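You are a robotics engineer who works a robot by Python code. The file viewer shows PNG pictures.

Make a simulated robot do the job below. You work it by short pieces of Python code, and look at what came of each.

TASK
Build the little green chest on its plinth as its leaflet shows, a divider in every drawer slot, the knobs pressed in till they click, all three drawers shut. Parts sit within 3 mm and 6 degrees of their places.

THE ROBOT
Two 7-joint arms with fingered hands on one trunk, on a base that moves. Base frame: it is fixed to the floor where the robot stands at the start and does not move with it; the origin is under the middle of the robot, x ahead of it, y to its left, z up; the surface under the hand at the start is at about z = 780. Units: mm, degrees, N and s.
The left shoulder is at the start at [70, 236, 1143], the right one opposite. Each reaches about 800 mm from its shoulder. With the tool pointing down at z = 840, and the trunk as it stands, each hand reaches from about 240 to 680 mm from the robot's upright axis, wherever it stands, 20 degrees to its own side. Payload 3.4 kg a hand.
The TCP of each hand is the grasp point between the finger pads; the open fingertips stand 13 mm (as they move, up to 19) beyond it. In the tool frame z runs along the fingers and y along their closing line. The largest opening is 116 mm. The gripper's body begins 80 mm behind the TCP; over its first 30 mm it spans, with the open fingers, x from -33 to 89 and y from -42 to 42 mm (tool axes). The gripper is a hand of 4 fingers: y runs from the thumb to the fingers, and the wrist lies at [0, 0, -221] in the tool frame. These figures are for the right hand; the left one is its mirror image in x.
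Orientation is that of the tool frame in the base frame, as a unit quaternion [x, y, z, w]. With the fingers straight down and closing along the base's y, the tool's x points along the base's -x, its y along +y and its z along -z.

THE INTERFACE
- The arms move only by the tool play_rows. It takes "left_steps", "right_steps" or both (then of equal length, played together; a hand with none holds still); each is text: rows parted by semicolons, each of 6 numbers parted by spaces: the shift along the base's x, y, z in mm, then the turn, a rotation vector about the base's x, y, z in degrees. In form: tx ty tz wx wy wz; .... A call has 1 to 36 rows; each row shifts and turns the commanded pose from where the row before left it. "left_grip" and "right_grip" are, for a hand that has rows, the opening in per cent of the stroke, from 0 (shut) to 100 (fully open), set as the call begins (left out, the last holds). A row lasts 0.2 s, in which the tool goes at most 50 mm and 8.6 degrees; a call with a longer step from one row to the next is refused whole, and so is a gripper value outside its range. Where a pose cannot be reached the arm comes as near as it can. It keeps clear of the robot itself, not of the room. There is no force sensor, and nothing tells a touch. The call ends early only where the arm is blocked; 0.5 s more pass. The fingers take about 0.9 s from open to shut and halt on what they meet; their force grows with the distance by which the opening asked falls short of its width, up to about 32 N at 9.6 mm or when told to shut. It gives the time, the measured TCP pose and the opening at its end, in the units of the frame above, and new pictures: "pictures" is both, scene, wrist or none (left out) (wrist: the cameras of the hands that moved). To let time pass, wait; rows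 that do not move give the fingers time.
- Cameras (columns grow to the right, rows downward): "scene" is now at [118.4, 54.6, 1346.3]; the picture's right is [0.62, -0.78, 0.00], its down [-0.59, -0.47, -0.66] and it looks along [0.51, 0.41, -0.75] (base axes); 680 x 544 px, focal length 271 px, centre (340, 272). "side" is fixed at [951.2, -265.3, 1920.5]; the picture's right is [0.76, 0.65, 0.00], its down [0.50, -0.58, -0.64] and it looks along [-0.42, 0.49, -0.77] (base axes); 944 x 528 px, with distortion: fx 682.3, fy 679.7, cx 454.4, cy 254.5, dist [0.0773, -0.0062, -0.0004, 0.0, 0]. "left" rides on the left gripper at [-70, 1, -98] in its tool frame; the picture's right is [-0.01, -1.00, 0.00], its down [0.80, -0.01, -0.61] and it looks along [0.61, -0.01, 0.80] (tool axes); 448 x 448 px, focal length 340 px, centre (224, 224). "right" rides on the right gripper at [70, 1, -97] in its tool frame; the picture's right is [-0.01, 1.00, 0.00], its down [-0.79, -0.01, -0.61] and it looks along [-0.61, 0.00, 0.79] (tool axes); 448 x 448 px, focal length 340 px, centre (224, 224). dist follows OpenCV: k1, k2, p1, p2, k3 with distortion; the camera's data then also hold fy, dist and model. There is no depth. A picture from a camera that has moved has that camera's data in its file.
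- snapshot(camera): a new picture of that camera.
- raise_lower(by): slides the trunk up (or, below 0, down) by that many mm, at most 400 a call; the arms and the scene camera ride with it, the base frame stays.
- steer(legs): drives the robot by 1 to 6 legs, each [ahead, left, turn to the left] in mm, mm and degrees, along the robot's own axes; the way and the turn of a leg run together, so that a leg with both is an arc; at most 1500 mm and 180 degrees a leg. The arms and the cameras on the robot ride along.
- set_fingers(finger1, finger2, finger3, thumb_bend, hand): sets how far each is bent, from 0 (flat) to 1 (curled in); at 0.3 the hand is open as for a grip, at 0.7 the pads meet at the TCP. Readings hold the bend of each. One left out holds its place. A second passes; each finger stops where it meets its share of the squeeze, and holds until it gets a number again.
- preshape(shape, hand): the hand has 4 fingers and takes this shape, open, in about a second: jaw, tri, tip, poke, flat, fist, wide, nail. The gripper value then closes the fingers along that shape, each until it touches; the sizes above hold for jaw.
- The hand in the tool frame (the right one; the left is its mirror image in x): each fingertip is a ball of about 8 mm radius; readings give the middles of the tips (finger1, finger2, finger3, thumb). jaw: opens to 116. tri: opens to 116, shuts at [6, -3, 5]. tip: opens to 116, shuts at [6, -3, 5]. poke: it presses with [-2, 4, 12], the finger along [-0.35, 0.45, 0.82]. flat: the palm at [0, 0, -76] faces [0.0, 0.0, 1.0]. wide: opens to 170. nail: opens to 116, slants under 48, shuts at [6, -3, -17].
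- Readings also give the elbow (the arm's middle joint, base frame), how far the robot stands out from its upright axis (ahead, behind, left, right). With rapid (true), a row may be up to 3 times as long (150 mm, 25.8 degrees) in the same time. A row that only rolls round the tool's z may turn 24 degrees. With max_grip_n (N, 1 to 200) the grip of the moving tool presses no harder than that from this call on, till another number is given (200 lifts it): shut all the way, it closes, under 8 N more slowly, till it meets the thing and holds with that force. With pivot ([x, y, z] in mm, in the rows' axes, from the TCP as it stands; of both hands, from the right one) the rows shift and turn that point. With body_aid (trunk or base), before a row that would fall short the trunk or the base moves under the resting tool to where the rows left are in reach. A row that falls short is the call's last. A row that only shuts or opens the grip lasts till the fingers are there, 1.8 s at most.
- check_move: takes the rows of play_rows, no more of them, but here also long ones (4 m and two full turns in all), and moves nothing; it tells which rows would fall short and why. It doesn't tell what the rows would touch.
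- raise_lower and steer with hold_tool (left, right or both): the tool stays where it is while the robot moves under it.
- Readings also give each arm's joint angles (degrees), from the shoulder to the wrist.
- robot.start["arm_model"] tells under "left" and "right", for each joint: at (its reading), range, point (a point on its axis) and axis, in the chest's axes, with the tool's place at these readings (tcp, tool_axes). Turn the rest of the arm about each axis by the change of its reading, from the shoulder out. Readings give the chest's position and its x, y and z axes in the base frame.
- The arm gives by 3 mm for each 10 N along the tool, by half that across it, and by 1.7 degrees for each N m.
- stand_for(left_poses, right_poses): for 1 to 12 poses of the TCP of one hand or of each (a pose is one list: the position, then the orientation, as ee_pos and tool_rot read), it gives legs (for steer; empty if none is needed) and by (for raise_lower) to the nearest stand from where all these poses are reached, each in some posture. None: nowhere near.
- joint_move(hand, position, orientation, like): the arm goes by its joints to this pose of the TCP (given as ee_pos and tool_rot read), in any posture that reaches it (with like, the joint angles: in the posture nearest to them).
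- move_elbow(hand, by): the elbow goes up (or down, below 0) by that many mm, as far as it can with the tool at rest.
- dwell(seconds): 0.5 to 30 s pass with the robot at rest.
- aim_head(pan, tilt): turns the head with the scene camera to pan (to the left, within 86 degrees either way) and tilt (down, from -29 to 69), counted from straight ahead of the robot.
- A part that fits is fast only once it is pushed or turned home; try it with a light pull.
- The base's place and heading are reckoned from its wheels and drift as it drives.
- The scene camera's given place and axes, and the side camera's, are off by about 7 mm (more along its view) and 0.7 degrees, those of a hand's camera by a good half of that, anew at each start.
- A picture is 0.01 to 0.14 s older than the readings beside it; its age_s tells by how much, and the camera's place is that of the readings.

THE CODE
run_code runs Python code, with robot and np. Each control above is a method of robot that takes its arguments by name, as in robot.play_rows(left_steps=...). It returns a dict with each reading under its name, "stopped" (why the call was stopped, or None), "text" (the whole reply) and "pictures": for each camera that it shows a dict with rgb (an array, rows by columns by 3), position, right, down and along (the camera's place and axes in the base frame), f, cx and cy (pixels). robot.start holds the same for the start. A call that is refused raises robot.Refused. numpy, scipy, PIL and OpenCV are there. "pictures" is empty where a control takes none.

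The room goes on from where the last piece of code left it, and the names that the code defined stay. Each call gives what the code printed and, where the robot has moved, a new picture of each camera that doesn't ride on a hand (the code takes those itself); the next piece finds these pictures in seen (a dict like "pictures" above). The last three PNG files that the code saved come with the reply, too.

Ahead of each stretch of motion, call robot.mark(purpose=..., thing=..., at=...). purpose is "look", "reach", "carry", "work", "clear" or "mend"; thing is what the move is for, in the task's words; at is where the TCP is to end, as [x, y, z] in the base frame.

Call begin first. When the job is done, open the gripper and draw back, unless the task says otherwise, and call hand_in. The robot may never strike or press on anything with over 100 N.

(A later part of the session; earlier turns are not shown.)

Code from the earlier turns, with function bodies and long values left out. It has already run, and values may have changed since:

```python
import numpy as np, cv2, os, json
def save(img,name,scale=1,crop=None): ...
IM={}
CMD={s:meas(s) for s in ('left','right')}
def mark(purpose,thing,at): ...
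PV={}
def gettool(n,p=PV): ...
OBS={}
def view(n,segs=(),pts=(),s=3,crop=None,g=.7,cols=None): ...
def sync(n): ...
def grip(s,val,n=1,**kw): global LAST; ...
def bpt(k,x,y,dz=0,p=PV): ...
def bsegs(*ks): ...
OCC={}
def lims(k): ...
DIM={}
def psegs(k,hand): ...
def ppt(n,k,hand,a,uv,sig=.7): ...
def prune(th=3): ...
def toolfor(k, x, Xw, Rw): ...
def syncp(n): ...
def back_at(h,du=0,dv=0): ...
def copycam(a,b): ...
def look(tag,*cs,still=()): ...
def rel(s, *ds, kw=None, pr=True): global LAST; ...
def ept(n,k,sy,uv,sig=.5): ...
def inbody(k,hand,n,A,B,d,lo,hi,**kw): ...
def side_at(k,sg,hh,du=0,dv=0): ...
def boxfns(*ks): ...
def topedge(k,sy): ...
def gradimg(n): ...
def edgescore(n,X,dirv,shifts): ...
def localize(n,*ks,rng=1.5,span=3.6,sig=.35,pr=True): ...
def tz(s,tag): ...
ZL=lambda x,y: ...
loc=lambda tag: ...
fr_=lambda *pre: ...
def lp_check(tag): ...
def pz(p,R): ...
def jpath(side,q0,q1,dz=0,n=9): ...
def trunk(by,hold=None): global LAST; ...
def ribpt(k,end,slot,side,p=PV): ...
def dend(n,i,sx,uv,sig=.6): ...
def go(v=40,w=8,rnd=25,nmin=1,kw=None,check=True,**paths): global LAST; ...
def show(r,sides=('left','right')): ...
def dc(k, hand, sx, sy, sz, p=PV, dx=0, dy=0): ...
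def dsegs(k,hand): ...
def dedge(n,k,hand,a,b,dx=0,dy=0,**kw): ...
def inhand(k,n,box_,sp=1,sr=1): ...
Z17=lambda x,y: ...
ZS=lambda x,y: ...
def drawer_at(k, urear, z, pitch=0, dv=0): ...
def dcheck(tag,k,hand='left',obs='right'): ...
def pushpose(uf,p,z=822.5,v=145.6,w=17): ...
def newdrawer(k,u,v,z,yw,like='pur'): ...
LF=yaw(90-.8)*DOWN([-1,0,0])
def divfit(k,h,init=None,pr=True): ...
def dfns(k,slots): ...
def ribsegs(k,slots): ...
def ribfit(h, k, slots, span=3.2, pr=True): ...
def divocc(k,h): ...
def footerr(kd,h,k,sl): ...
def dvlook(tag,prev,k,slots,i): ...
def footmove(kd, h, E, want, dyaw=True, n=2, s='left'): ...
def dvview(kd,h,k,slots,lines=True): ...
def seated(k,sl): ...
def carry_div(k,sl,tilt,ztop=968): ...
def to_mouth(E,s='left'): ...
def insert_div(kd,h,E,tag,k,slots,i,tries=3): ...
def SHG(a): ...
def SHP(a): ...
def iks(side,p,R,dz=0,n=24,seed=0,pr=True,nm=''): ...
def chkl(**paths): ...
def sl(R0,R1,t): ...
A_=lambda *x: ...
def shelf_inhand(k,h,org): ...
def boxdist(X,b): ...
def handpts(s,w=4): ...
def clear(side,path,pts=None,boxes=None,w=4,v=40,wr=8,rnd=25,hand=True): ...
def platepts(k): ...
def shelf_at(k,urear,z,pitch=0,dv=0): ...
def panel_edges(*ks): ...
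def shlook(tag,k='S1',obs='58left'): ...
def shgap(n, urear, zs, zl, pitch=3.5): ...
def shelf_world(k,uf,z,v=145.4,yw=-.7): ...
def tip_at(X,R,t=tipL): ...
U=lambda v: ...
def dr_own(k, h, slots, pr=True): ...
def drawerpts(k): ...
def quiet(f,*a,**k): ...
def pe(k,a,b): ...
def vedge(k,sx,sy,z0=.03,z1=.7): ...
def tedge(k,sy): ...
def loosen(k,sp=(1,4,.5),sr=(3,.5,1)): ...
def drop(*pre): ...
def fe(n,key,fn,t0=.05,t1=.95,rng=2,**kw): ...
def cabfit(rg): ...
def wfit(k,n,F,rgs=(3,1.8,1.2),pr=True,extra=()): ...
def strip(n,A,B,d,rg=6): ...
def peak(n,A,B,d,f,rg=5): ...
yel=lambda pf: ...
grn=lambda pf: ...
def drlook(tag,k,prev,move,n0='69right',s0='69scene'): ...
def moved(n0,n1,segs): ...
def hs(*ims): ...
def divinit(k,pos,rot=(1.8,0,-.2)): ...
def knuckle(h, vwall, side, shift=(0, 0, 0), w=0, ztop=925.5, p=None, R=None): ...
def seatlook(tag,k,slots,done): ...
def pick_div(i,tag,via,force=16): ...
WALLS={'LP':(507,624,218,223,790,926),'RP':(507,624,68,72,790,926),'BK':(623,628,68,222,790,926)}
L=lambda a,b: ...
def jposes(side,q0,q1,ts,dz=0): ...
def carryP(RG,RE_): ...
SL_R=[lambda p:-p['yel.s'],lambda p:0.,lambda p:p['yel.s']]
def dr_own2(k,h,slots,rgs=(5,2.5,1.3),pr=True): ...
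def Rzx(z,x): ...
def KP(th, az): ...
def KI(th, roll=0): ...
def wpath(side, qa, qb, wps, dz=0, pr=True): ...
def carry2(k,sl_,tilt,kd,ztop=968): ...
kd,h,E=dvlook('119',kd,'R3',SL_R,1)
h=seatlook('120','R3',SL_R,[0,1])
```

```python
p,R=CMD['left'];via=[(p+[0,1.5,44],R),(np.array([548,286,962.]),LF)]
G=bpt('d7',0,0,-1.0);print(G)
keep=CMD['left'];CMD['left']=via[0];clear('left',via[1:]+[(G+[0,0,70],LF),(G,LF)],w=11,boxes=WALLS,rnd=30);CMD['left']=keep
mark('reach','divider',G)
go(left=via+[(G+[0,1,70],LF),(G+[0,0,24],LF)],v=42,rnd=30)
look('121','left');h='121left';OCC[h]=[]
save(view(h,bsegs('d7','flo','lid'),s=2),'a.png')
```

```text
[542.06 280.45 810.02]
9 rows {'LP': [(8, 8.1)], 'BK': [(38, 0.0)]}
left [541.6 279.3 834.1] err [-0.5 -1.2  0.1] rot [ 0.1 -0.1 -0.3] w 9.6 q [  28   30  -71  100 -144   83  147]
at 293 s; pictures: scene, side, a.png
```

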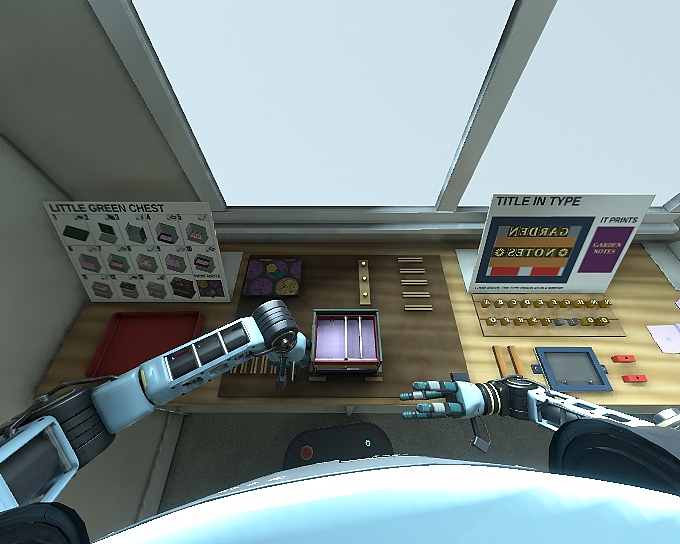

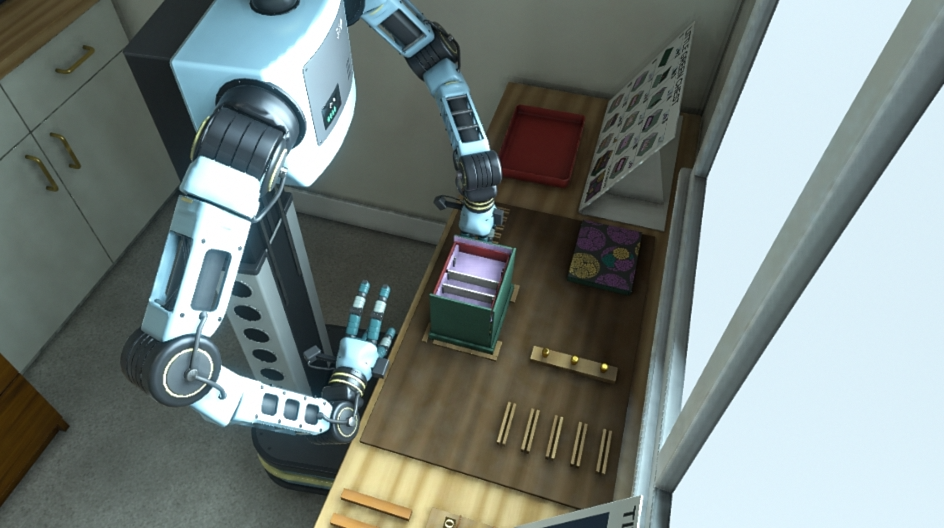

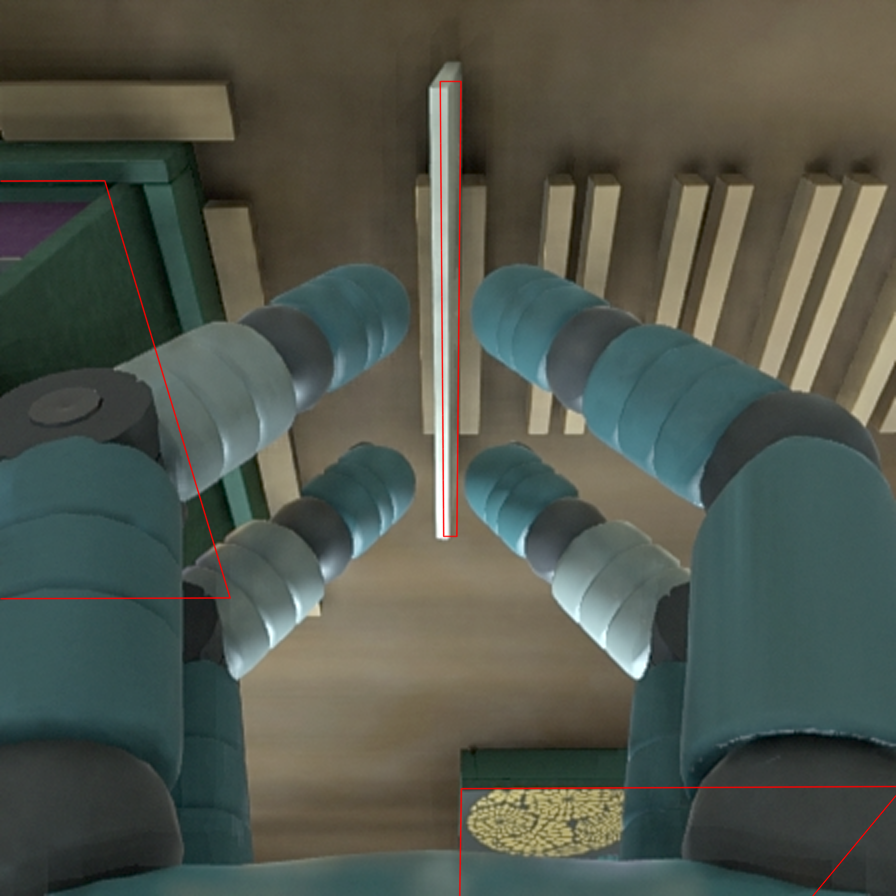

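```python
sync(h);d=G+[.7,-.2,0]-CMD['left'][0];print(d)
rel('left',(d[0]*.7,d[1]*.7,-8),(d[0]*.3,d[1]*.3,-8),(0,0,(d[2]+16)*.65),(0,0,(d[2]+16)*.35))
grip('left',0,max_grip_n=16)
mark('carry','divider',bpt('R3',1,34.2,10))
rel('left',(0,0,4),(0,0,11))
look('122','left');hg='122left';kd='dv122';best=None
for x0 in(-2,0,2):
    drop(kd+'(');divinit('dv0',[x0,.45,-.8]);divfit(kd,hg,'dv0',pr=False);K=[q for q in OBS if q[0]==hg and q[1].startswith(kd+'(')]
    c=sum(float(np.minimum(OBS[q](PV)**2,9).sum()) for q in K)+4*(11-len(K))+(PV[kd+'.p2']+.8)**2
    if best is None or c<best[0]: best=(c,x0)
drop(kd+'(');divinit('dv0',[best[1],.45,-.8]);divfit(kd,hg,'dv0');sync(hg)
save(view(hg,psegs(kd,hg),s=2),'a.png')
```

```text
[  0.92   1.51 -23.82]
left [542.5 281.6 809.8] err [-0.3  1.4 -0.2] rot [ 0.1  0.  -0.2] w 9.6 q [  27   28  -72   96 -145   79  145] 
left [542.6 281.6 809.6] err [-0.2  1.3 -0.4] rot [ 0.2 -0.2 -0.1] w 0.2 q [  27   28  -72   95 -145   79  145] 
[[-19.0, 7.2, 3.6], [18.9, 6.9, 3.6], [19.5, -5.4, 5.0], [-19.5, -5.8, 3.0]]
left [541.  280.5 825.7] err [-1.8  0.3  0.7] rot [ 0.2 -0.1 -0.1] w 0.2 q [  27   29  -71   99 -145   81  146] 
dv122 pos [ 0.    0.51 -1.67] rot [-1.17 -0.54  0.5 ] [('ca', 0.5), ('cb', 0.0), ('t-1a', 0.2), ('t-1b', 1.1), ('t1a', 0.3), ('t1b', 0.5), ('rear', 0.2), ('ftop', 0.6), ('fbot', 4.2), ('fs-1', 0.9), ('fs1', 0.8)]
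at 296 s; pictures: scene, side, a.png
```

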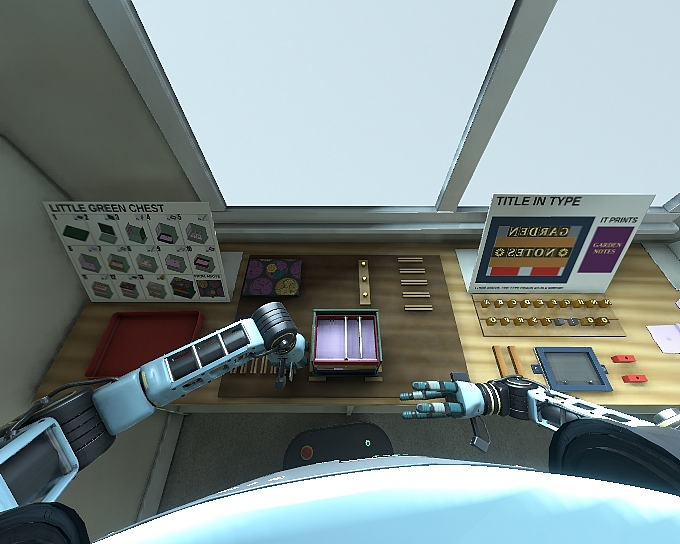

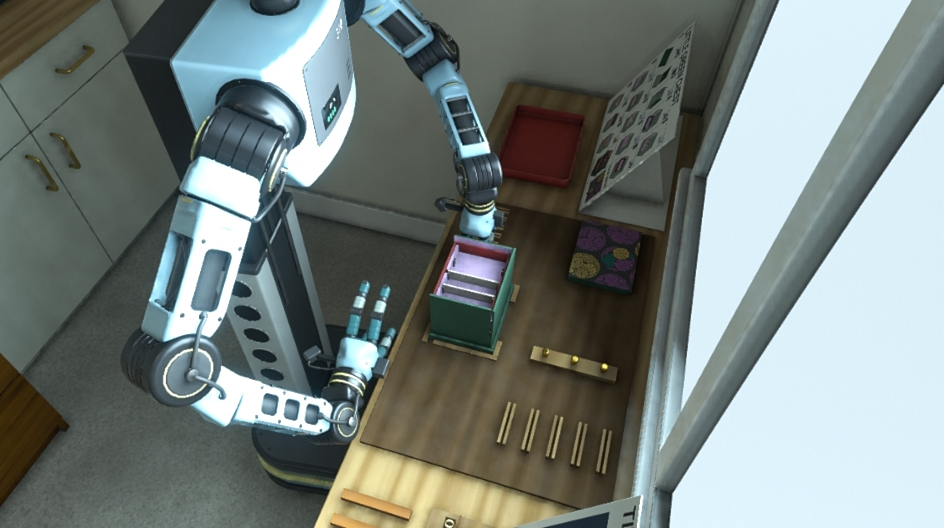

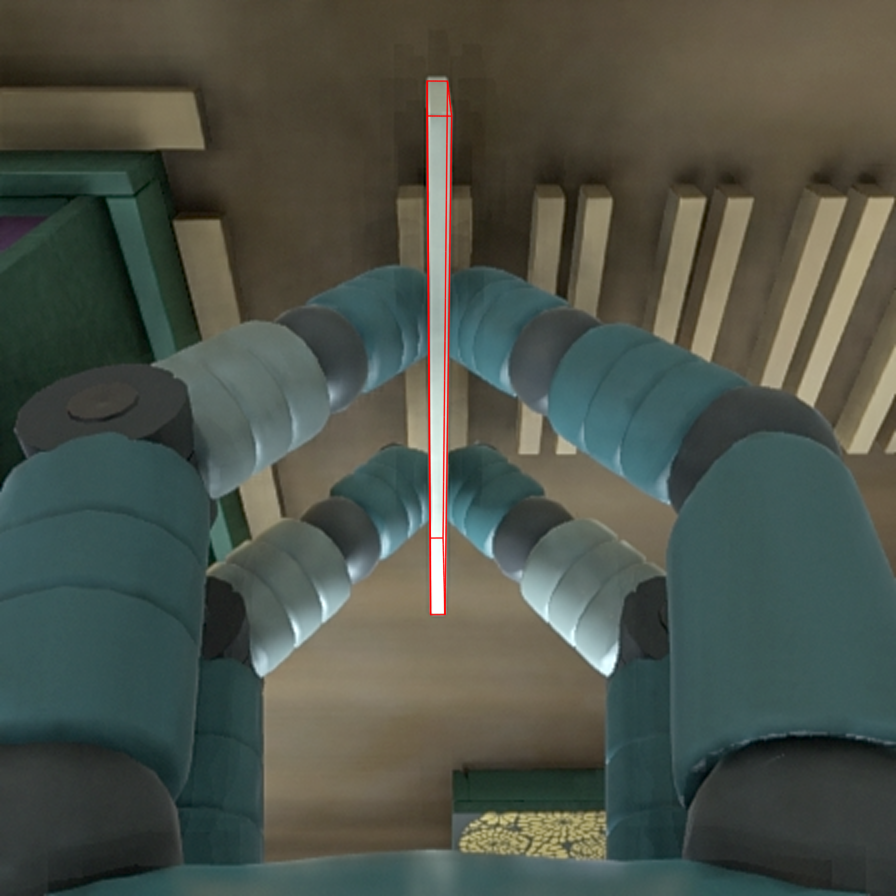

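```python
PV['R3.u'],PV['R3.v']=564.9,145.6
carry2('R3',SL_R[2],1.0,kd)
kd,h,E=dvlook('123',kd,'R3',SL_R,2)
save(hs(view(h,ribsegs('R3',SL_R)+psegs(kd,h)+bsegs('R3'),s=2),view(h,s=2)),'a.png');save(dvview(kd,h,'R3',SL_R),'b.png')
```

```text
9 rows {'LP': [(20, 6.2), (10, 0.0)], 'BK': [(7, 8.3), (31, 9.0)]}
left [564.6 181.2 938.3] err [-1.4  0.8 -0.3] rot [ 0.1  0.1 -0.2] w 0.2 q [  39   12  -71  100 -139  101  156] 
R3 [564.3  145.16  -0.56 910.92] 10 edges rms 1.1
foot front [-3.4   3.05 13.15] rear [-3.43  1.57 11.31] lean -1.4 slip z -2.2
at 298 s; pictures: scene, side, a.png, b.png
```

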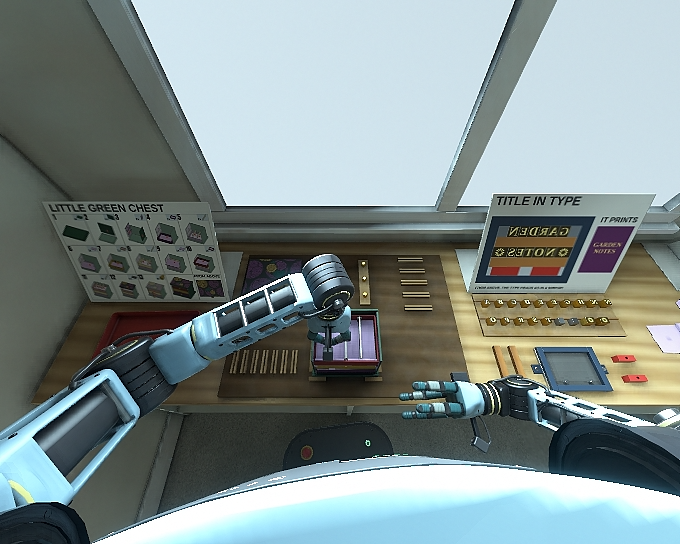

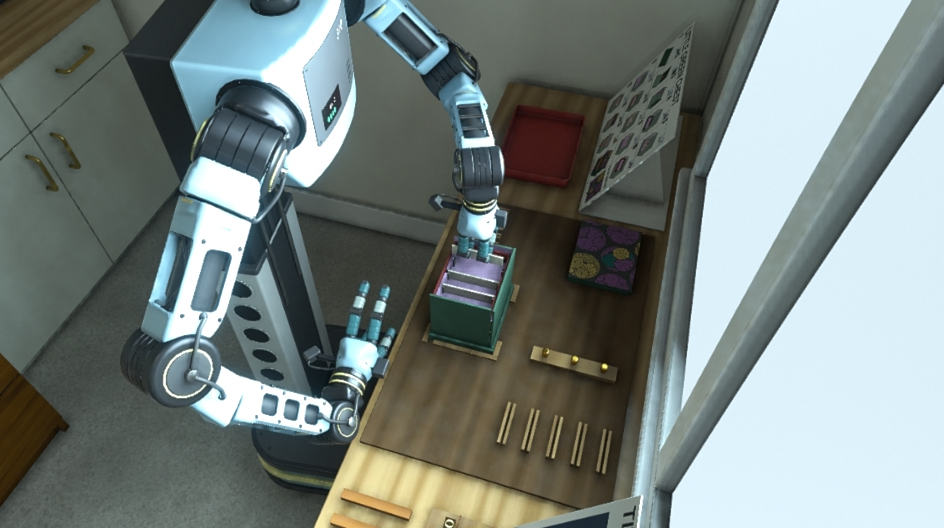

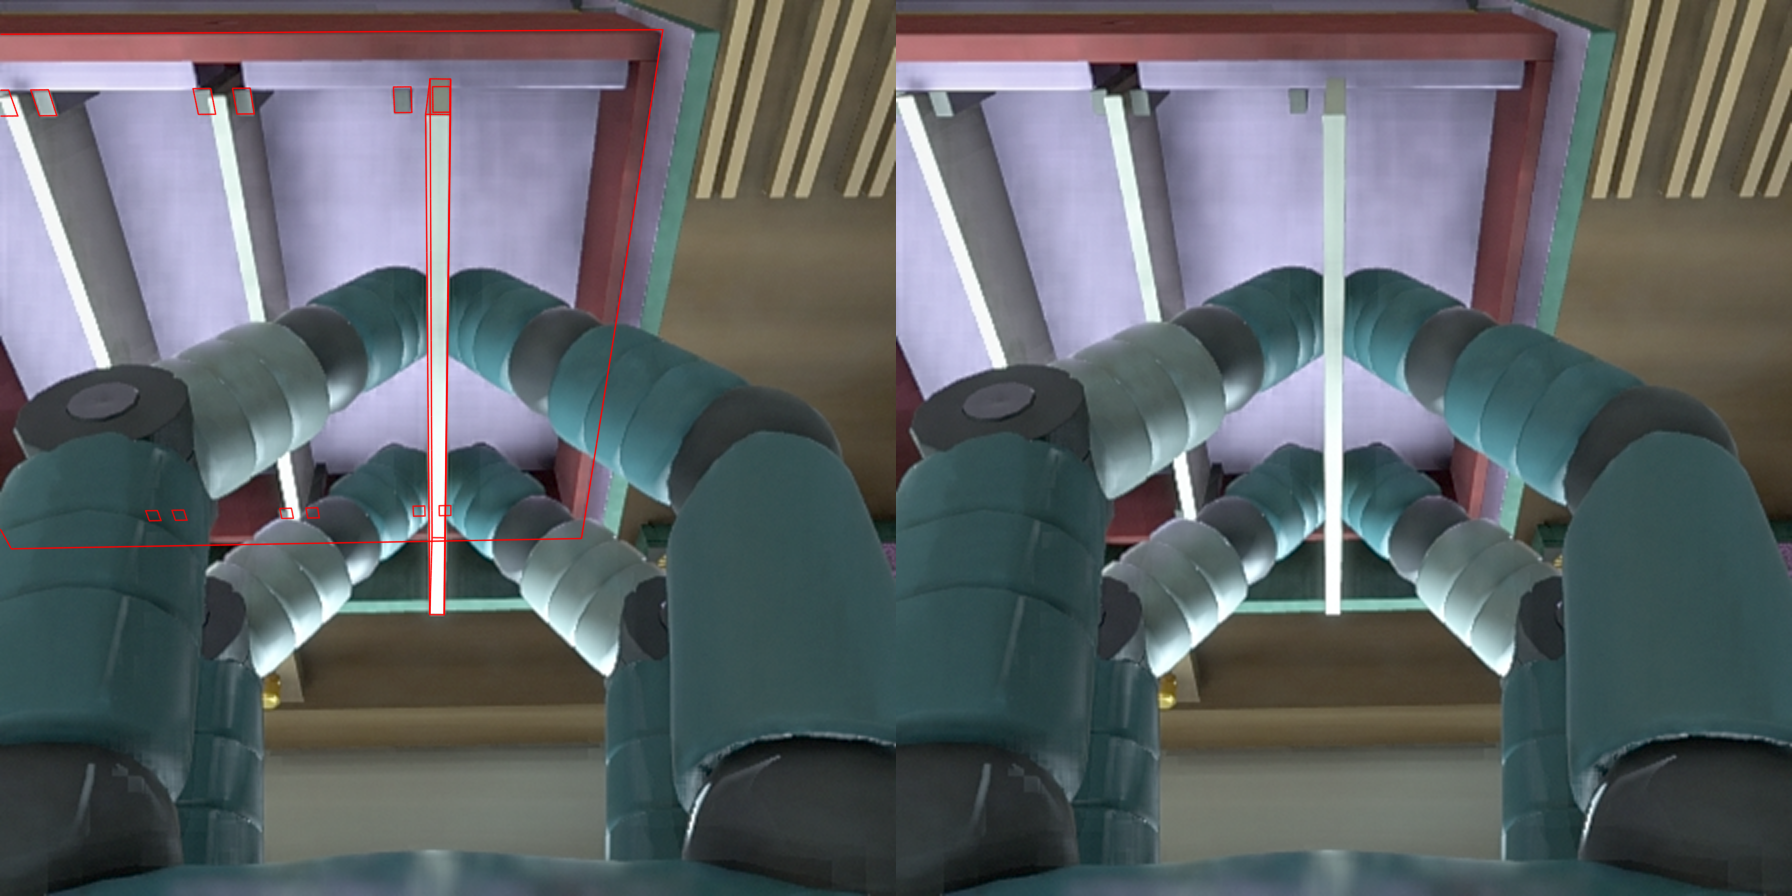

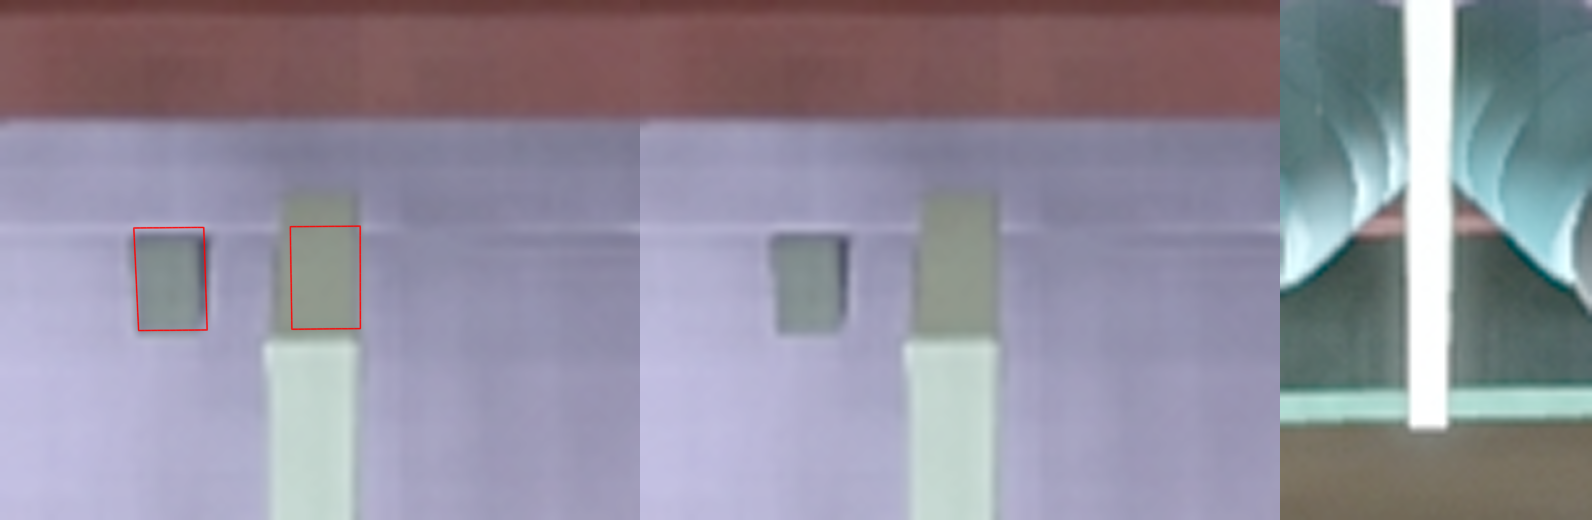

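```python
rel('left',(1.5,-1.5,-2.5,0,-.6,.5),(.8,-.7,-3.5,0,-.3,.3),(0,0,-2.2))
kd,h,E=dvlook('124',kd,'R3',SL_R,2)
save(dvview(kd,h,'R3',SL_R),'b.png')
```

```text
left [567.3 179.9 929.2] err [-0.2  0.3 -0.2] rot [ 0.2 -0.   0. ] w 0.2 q [  39   12  -72   98 -140  100  157] 
R3 [564.53 145.99  -0.64 910.27] 11 edges rms 1.37
foot front [-0.93 -0.44  7.56] rear [-0.93 -0.41  7.59] lean -0.6 slip z -5.0
at 300 s; pictures: scene, side, b.png
```

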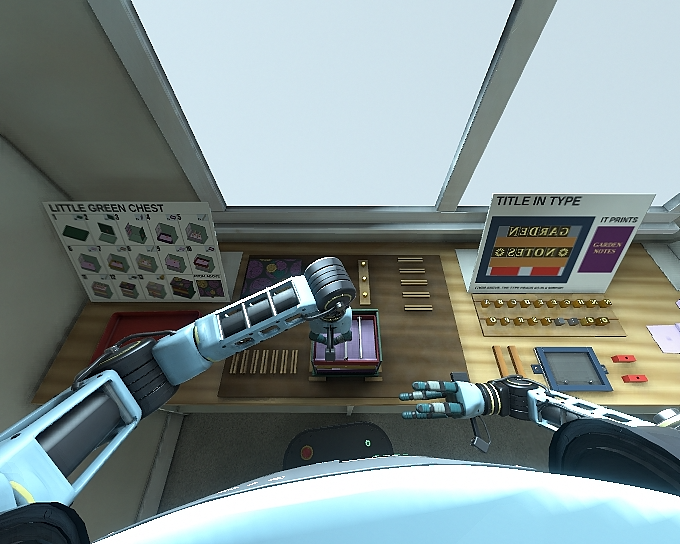

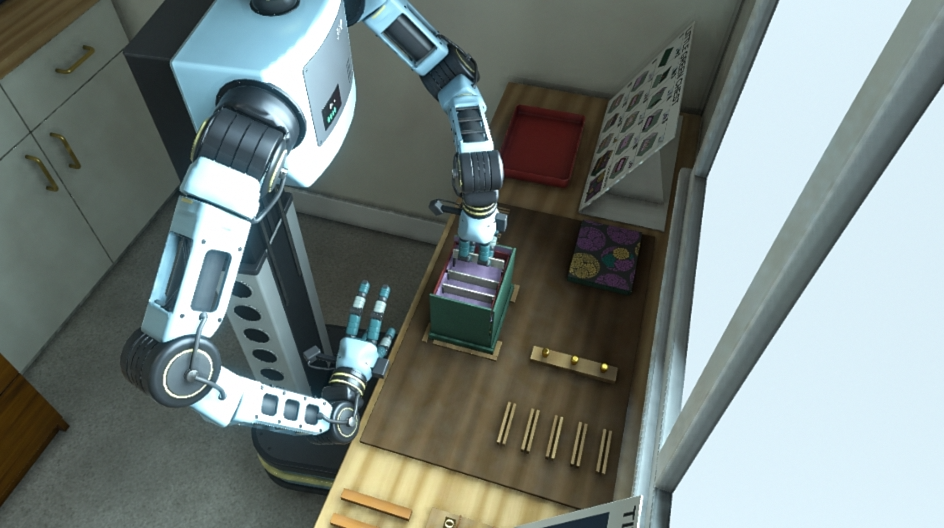

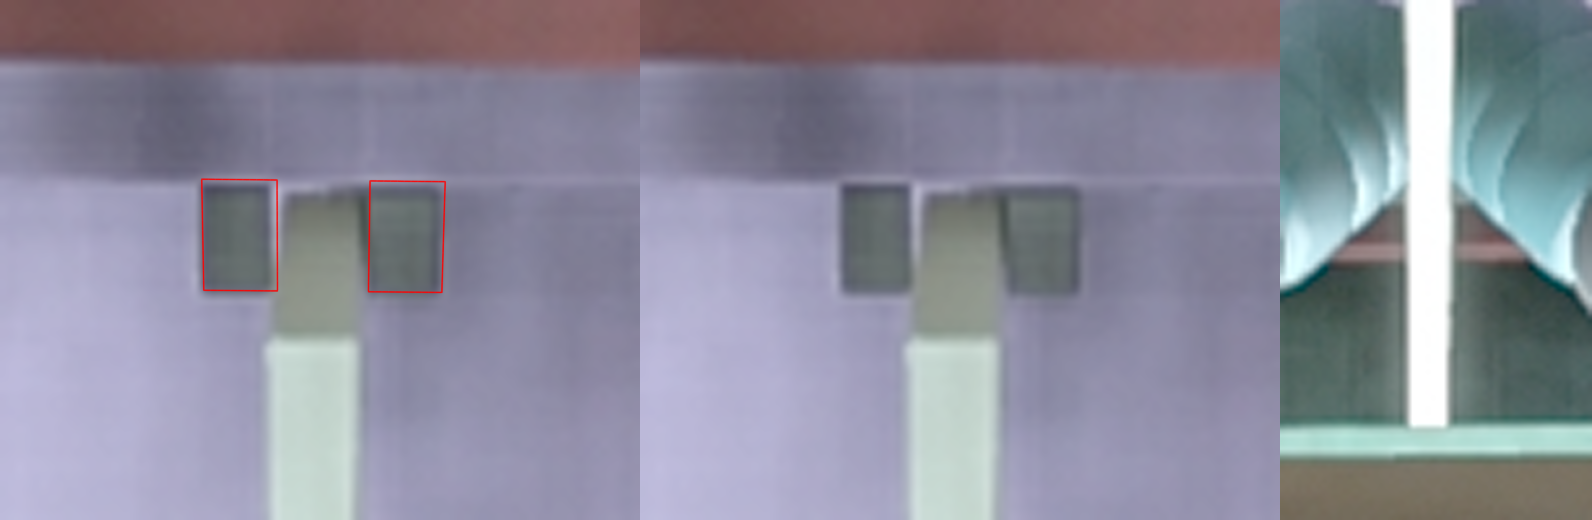

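```python
rel('left',(.6,0,-.8),(.1,0,-2.5),(0,0,-3),(0,0,-3))
kd,h,E=dvlook('125','dv123','R3',SL_R,2)
save(dvview(kd,h,'R3',SL_R),'b.png')
```

```text
left [567.6 180.3 922.7] err [-1.2  0.1  2.5] rot [ 0.  -0.1 -0.1] w 0.7 q [  38   12  -72   97 -141   98  156] 
R3 [564.36 145.33  -0.73 911.26] 11 edges rms 1.12
foot front [ 0.63 -0.09 -4.91] rear [ 0.63  0.11 -4.  ] lean -0.5 slip z -1.1
at 301 s; pictures: scene, side, b.png
```

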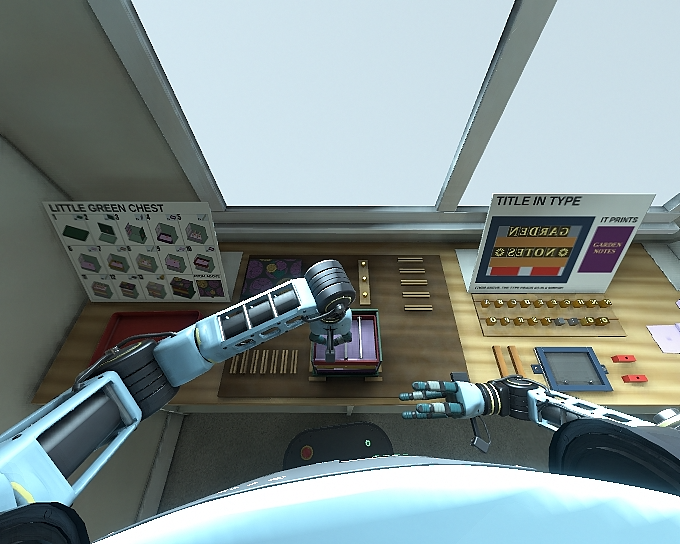

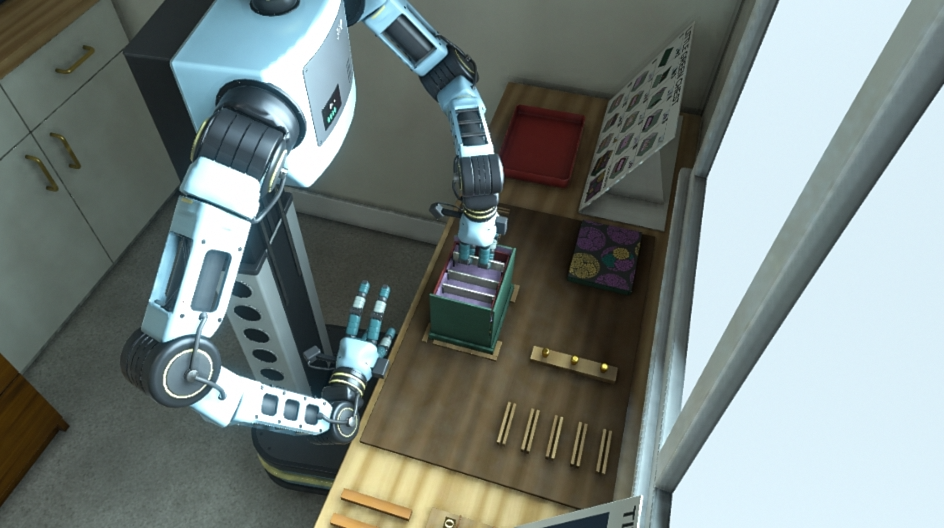

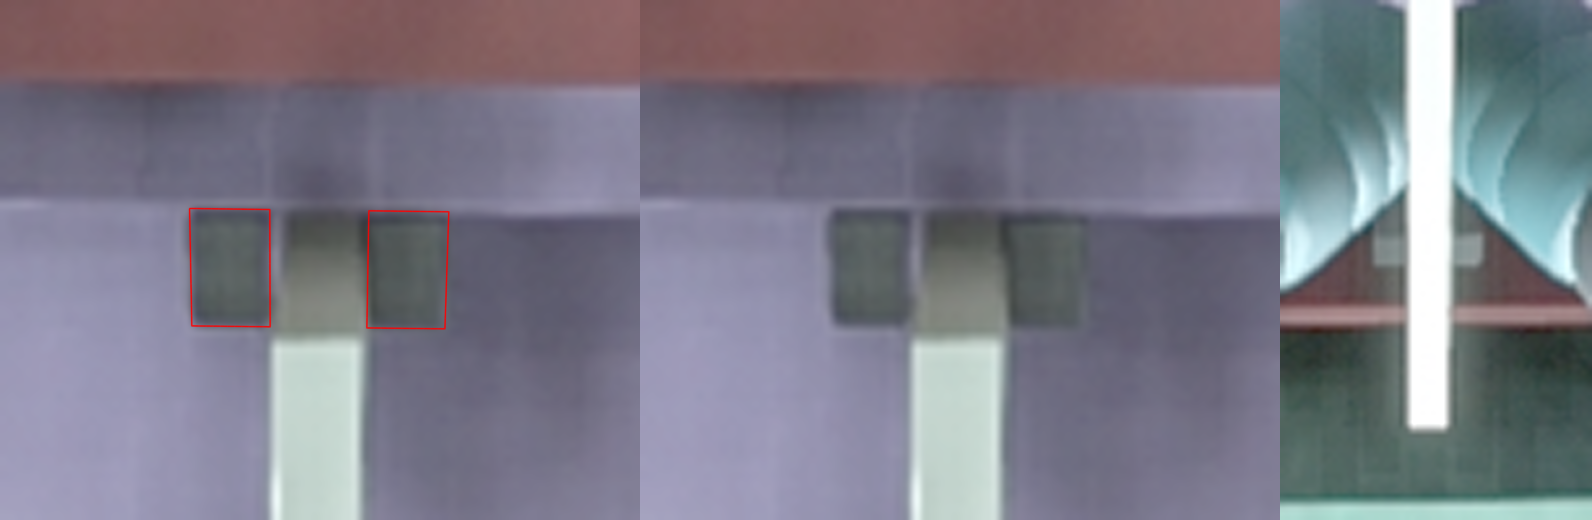

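```python
print(gettool('125left')[0],gettool('124left')[0])
mark('clear','divider',CMD['left'][0]+[0,0,35])
grip('left',8.5,n=5)
h=seatlook('126','R3',SL_R,[0,1,2])
```

```text
[568.37 179.92 922.32] [568.12 180.18 929.53]
left [567.6 180.3 922.5] err [-0.8  0.4  0.2] rot [ 0.2 -0.2 -0.2] w 9.2 q [  38   12  -72   97 -141   98  156] 
[[-19.1, 11.5, 4.4], [18.9, 13.0, 4.8], [19.2, -11.6, 5.0], [-18.7, -13.1, 4.5]]
R3 [564.41 145.35  -0.68 911.21] 11 edges rms 0.79
at 303 s; pictures: scene, side, a.png
```

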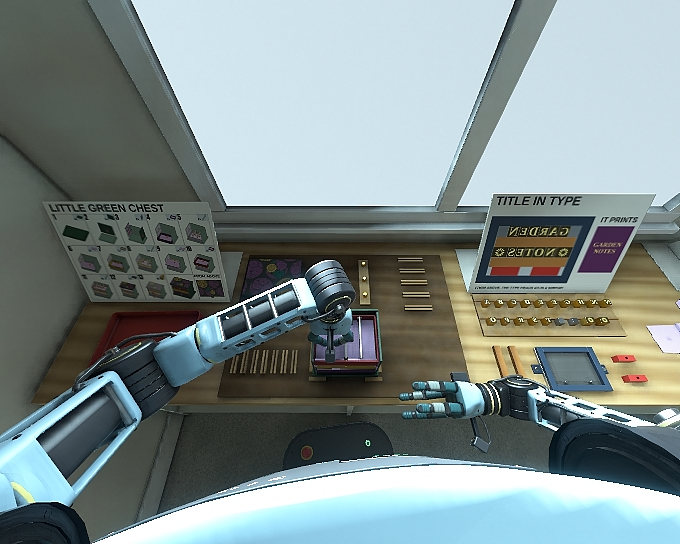

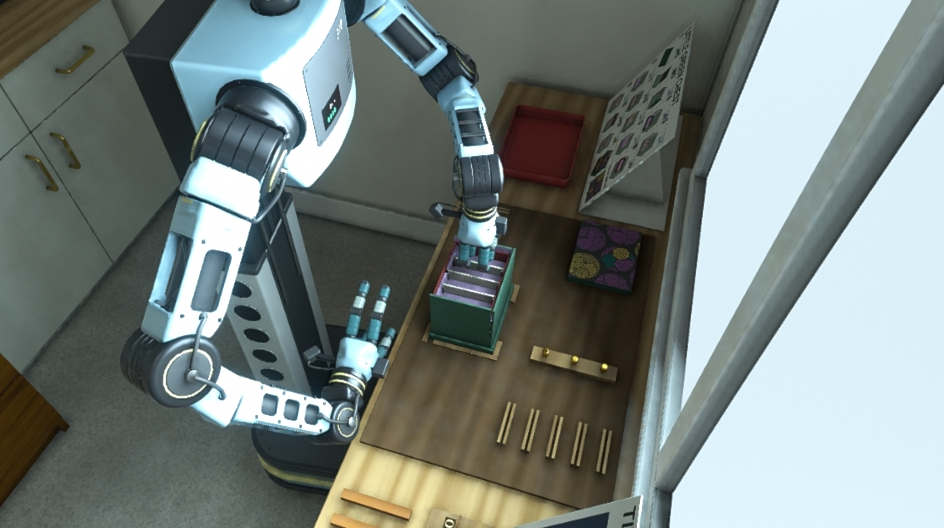

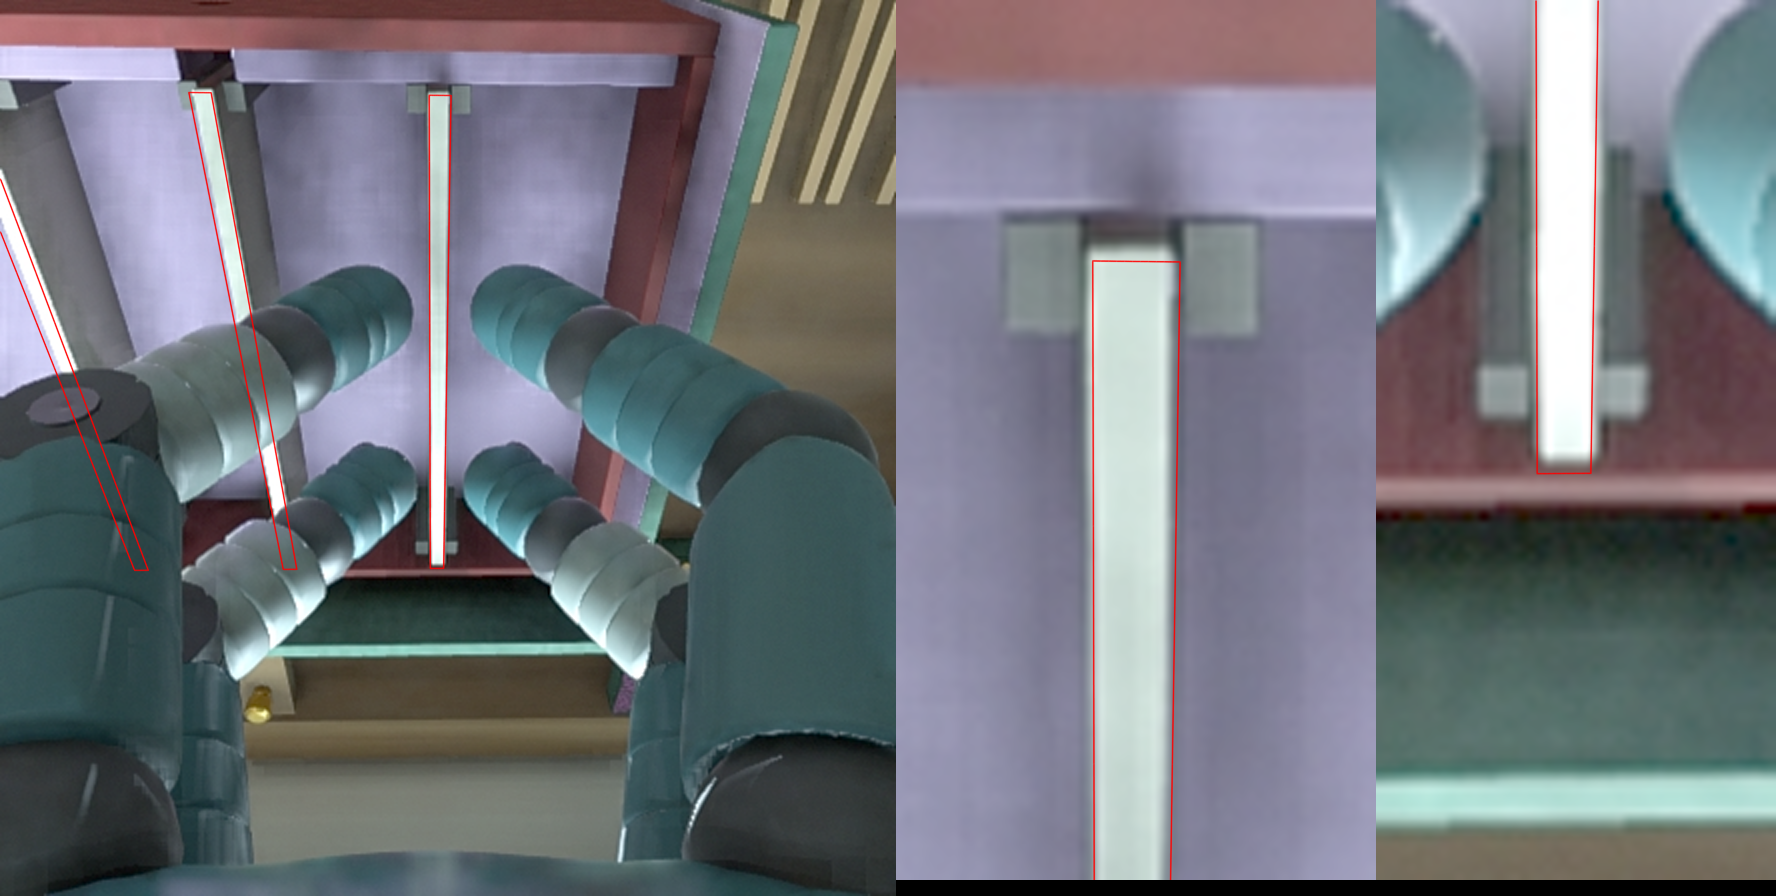

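```python
print(list(IM.keys()))
print({k:round(float(v),2) for k,v in PV.items() if k.startswith(('lid.','flo.','RP.','LP.','BK.','hold.','mat'))})
print(DIM['RP'],DIM['BK'],{k:round(float(v),2) for k,v in PV.items() if k.startswith((DIM['RP']+'.',DIM['BK']+'.'))})
print([k for k in PV if not k.startswith(('i_','dv','m_','st'))])
save(np.vstack([view('107left',s=10,crop=(150,360,330,410),g=.5),view('121left',s=10,crop=(150,360,330,410),g=.5)]),'a.png')
```

```text
['0scene', '0side', '0left', '0right', '1side', '1scene', '1left', '1right', '2right', '2side', '2scene', '3right', '3scene', '3side', '4right', '4scene', '4side', '5side', '5scene', '5left', '5right', '6left', '6right', '6scene', '7right', '7left', '8right', '8left', '9right', '9left', '10right', '11right', '11left', '11scene', '11side', '12right', '13right', '13left', '13scene', '14right', '14left', '14scene', '15right', '15left', '16right', '17right', '18right', '18left', '18scene', '19right', '19left', '19scene', '20right', '20left', '21right', '21left', '22right', '22left', '22scene', '24right', '25right', '25left', '26left', '26scene', '26side', '27left', '27right', '27scene', '28left', '28right', '28scene', '29left', '30left', '30side', '30scene', '31left', '31right', '31scene', '31side', '32left', '32right', '32scene', '33left', '33right', '33scene', '34left', '35left', '35right', '35scene', '36left', '36right', '36scene', '37left', '38left', '39left', '40left', '41left', '42left', '43left', '44left', '45left', '46left', '47left', '47gleft', '48left', '49left', '50aleft', '50bleft', '50cleft', '51left', '52left', '53left', '54left', '54right', '55left', '55scene', '55side', '56left', '56right', '56scene', '56side', '57right', '57scene', '58right', '58left', '58scene', '59right', '59left', '60right', '60left',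 '61right', '61left', '62right', '62left', '63right', '63left', '64right', '64left', '65left', '65right', '66left', '67left', '68left', '68side', '69left', '69right', '69scene', '70left', '70right', '70scene', '71left', '71right', '71scene', '72left', '72right', '72scene', '73left', '73right', '73scene', '74left', '74right', '75left', '75gleft', '76left', '76right', '77left', '78left', '79left', '80left', '81left', '81gleft', '82left', '83left', '84left', '85left', '86left', '87left', '87right', '88right', '88scene', '89right', '89left', '89scene', '90right', '90left', '91right', '91left', '92right', '92left', '93right', '93left', '94right', '94left', '94side', '94scene', '95right', '95left', '96right', '97right', '97side', '97scene', '98right', '98left', '98scene', '98side', '99right', '99left', '99scene', '100scene', '100side', '100left', '100right', '101scene', '101left', '101right', '102scene', '102left', '102right', '103scene', '103left', '103right', '104right', '104left', '105right', '106right', '106scene', '107left', '107gleft', '108left', '109left', '110left', '111left', '112left', '113left', '113gleft', '114left', '115left', '116left', '117left', '118left', '119left', '120left', '121left', '122left', '123left', '124left', '125left', '126left']
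{'hold.u': 784.72, 'hold.v': 81.89, 'hold.a': 80.21, 'hold.b': 15.2, 'hold.z': 798.94, 'mat.u': 674.9, 'mat.v': 144.2, 'mat.a': 220.43, 'mat.b': 320.98, 'mat.z': 783.59, 'flo.u': 564.81, 'flo.v': 144.78, 'flo.a': 57.42, 'flo.b': 72.89, 'flo.z': 803.5, 'flo.y': -0.73, 'lid.u': 801.62, 'lid.v': 366.56, 'lid.a': 65.03, 'lid.b': 84.9, 'lid.z': 803.59, 'lid.y': -0.55, 'BK.p0': 625.39, 'BK.r0': -0.13, 'BK.p1': 144.26, 'BK.r1': 0.15, 'BK.p2': 924.89, 'BK.r2': 0.1, 'RP.p0': 566.01, 'RP.r0': -0.13, 'RP.p1': 70.99, 'RP.r1': -0.05, 'RP.p2': 925.86, 'RP.r2': -0.09, 'LP.p0': 565.59, 'LP.r0': 0.33, 'LP.p1': 219.99, 'LP.r1': 0.03, 'LP.p2': 925.77, 'LP.r2': 0.21}
SP BP {'BP.W': 155.69, 'BP.H': 136.0, 'BP.T': 3.96, 'SP.W': 115.56, 'SP.H': 136.0, 'SP.T': 3.75}
['tipr', 'hold.u', 'hold.v', 'hold.a', 'hold.b', 'hold.z', 'psi', 'jig.u', 'jig.v', 'jig.a', 'jig.b', 'jig.z', 'mat.u', 'mat.v', 'mat.a', 'mat.b', 'mat.z', 'flo.u', 'flo.v', 'flo.a', 'flo.b', 'flo.z', 'flo.y', 'yel.u', 'yel.v', 'yel.a', 'yel.b', 'yel.z', 'yel.y', 'pur.u', 'pur.v', 'pur.a', 'pur.b', 'pur.z', 'pur.y', 'lid.u', 'lid.v', 'lid.a', 'lid.b', 'lid.z', 'lid.y', 'red.u', 'red.v', 'red.a', 'red.b', 'red.z', 'red.y', 'd1.u', 'd1.v', 'd1.a', 'd1.b', 'd1.z', 'd1.y', 'd2.u', 'd2.v', 'd2.a', 'd2.b', 'd2.z', 'd2.y', 'd3.u', 'd3.v', 'd3.a', 'd3.b', 'd3.z', 'd3.y', 'd4.u', 'd4.v', 'd4.a', 'd4.b', 'd4.z', 'd4.y', 'd5.u', 'd5.v', 'd5.a', 'd5.b', 'd5.z', 'd5.y', 'd6.u', 'd6.v', 'd6.a', 'd6.b', 'd6.z', 'd6.y', 'd7.u', 'd7.v', 'd7.a', 'd7.b', 'd7.z', 'd7.y', 'rim.u', 'rim.v', 'rim.a', 'rim.b', 'rim.z', 'out.u', 'out.v', 'out.a', 'out.b', 'out.z', 'BP.W', 'BP.H', 'BP.T', 'bp.p0', 'bp.r0', 'bp.p1', 'bp.r1', 'bp.p2', 'bp.r2', 'bp6.p0', 'bp6.r0', 'bp6.p1', 'bp6.r1', 'bp6.p2', 'bp6.r2', 'bp7.p0', 'bp7.r0', 'bp7.p1', 'bp7.r1', 'bp7.p2', 'bp7.r2',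 'w2.u', 'w2.v', 'w2.a', 'w2.b', 'w2.z', 'w2.y', 'w1.u', 'w1.v', 'w1.a', 'w1.b', 'w1.z', 'w1.y', 's2.u', 's2.v', 's2.a', 's2.b', 's2.z', 's2.y', 's1.u', 's1.v', 's1.a', 's1.b', 's1.z', 's1.y', 'SP.W', 'SP.H', 'SP.T', 'rp.p0', 'rp.r0', 'rp.p1', 'rp.r1', 'rp.p2', 'rp.r2', 'BK.p0', 'BK.r0', 'BK.p1', 'BK.r1', 'BK.p2', 'BK.r2', 'LG.y', 'LG.z', 'lp.p0', 'lp.r0', 'lp.p1', 'lp.r1', 'lp.p2', 'lp.r2', 'lp2.p0', 'lp2.r0', 'lp2.p1', 'lp2.r1', 'lp2.p2', 'lp2.r2', 'pur.s', 'rib.dz', 'rib.p', 'rib.f', 'rib.b', 'DR.h', 'pd.p0', 'pd.r0', 'pd.p1', 'pd.r1', 'pd.p2', 'pd.r2', 'RP.p0', 'RP.r0', 'RP.p1', 'RP.r1', 'RP.p2', 'RP.r2', 'LP.p0', 'LP.r0', 'LP.p1', 'LP.r1', 'LP.p2', 'LP.r2', 'P2.u', 'P2.v', 'P2.a', 'P2.b', 'P2.z', 'P2.y', 'DV.W', 'DV.T', 'DV.H', 'da.p0', 'da.r0', 'da.p1', 'da.r1', 'da.p2', 'da.r2', 'db.p0', 'db.r0', 'db.p1', 'db.r1', 'db.p2', 'db.r2', 'dc.p0', 'dc.r0', 'dc.p1', 'dc.r1', 'dc.p2', 'dc.r2', 'DR.wall', 'DR.strip', 'DR.sz', 'DR.fl', 'DR.side', 'rib.w', 'rib.l', 'rib.lb', 'SH.W', 'SH.T', 'SH.H', 'S1.p0', 'S1.r0', 'S1.p1', 'S1.r1', 'S1.p2', 'S1.r2', 'W1.p0', 'W1.r0', 'W1.p1', 'W1.r1', 'W1.p2', 'W1.r2', 'yel.s', 'Y1.p0', 'Y1.r0', 'Y1.p1', 'Y1.r1', 'Y1.p2', 'Y1.r2', 'YW.p0', 'YW.r0', 'YW.p1', 'YW.r1', 'YW.p2', 'YW.r2', 'YW2.p0', 'YW2.r0', 'YW2.p1', 'YW2.r1', 'YW2.p2', 'YW2.r2', 'YW3.p0', 'YW3.r0', 'YW3.p1', 'YW3.r1', 'YW3.p2', 'YW3.r2', 'YW4.p0', 'YW4.r0', 'YW4.p1', 'YW4.r1', 'YW4.p2', 'YW4.r2', 'YW5.p0', 'YW5.r0', 'YW5.p1', 'YW5.r1', 'YW5.p2', 'YW5.r2', 'Y2.u', 'Y2.v', 'Y2.a', 'Y2.b', 'Y2.z', 'Y2.y', 'S2.p0', 'S2.r0', 'S2.p1', 'S2.r1', 'S2.p2', 'S2.r2', 'W2.p0', 'W2.r0', 'W2.p1', 'W2.r1', 'W2.p2', 'W2.r2', 'R0.u', 'R0.v', 'R0.a', 'R0.b', 'R0.z', 'R0.y', 'R1.p0', 'R1.r0', 'R1.p1', 'R1.r1', 'R1.p2', 'R1.r2', 'R1a.p0', 'R1a.r0', 'R1a.p1', 'R1a.r1', 'R1a.p2', 'R1a.r2', 'R1b.p0',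 'R1b.r0', 'R1b.p1', 'R1b.r1', 'R1b.p2', 'R1b.r2', 'R2.p0', 'R2.r0', 'R2.p1', 'R2.r1', 'R2.p2', 'R2.r2', 'R3.u', 'R3.v', 'R3.a', 'R3.b', 'R3.z', 'R3.y']
at 303 s; pictures: a.png
```

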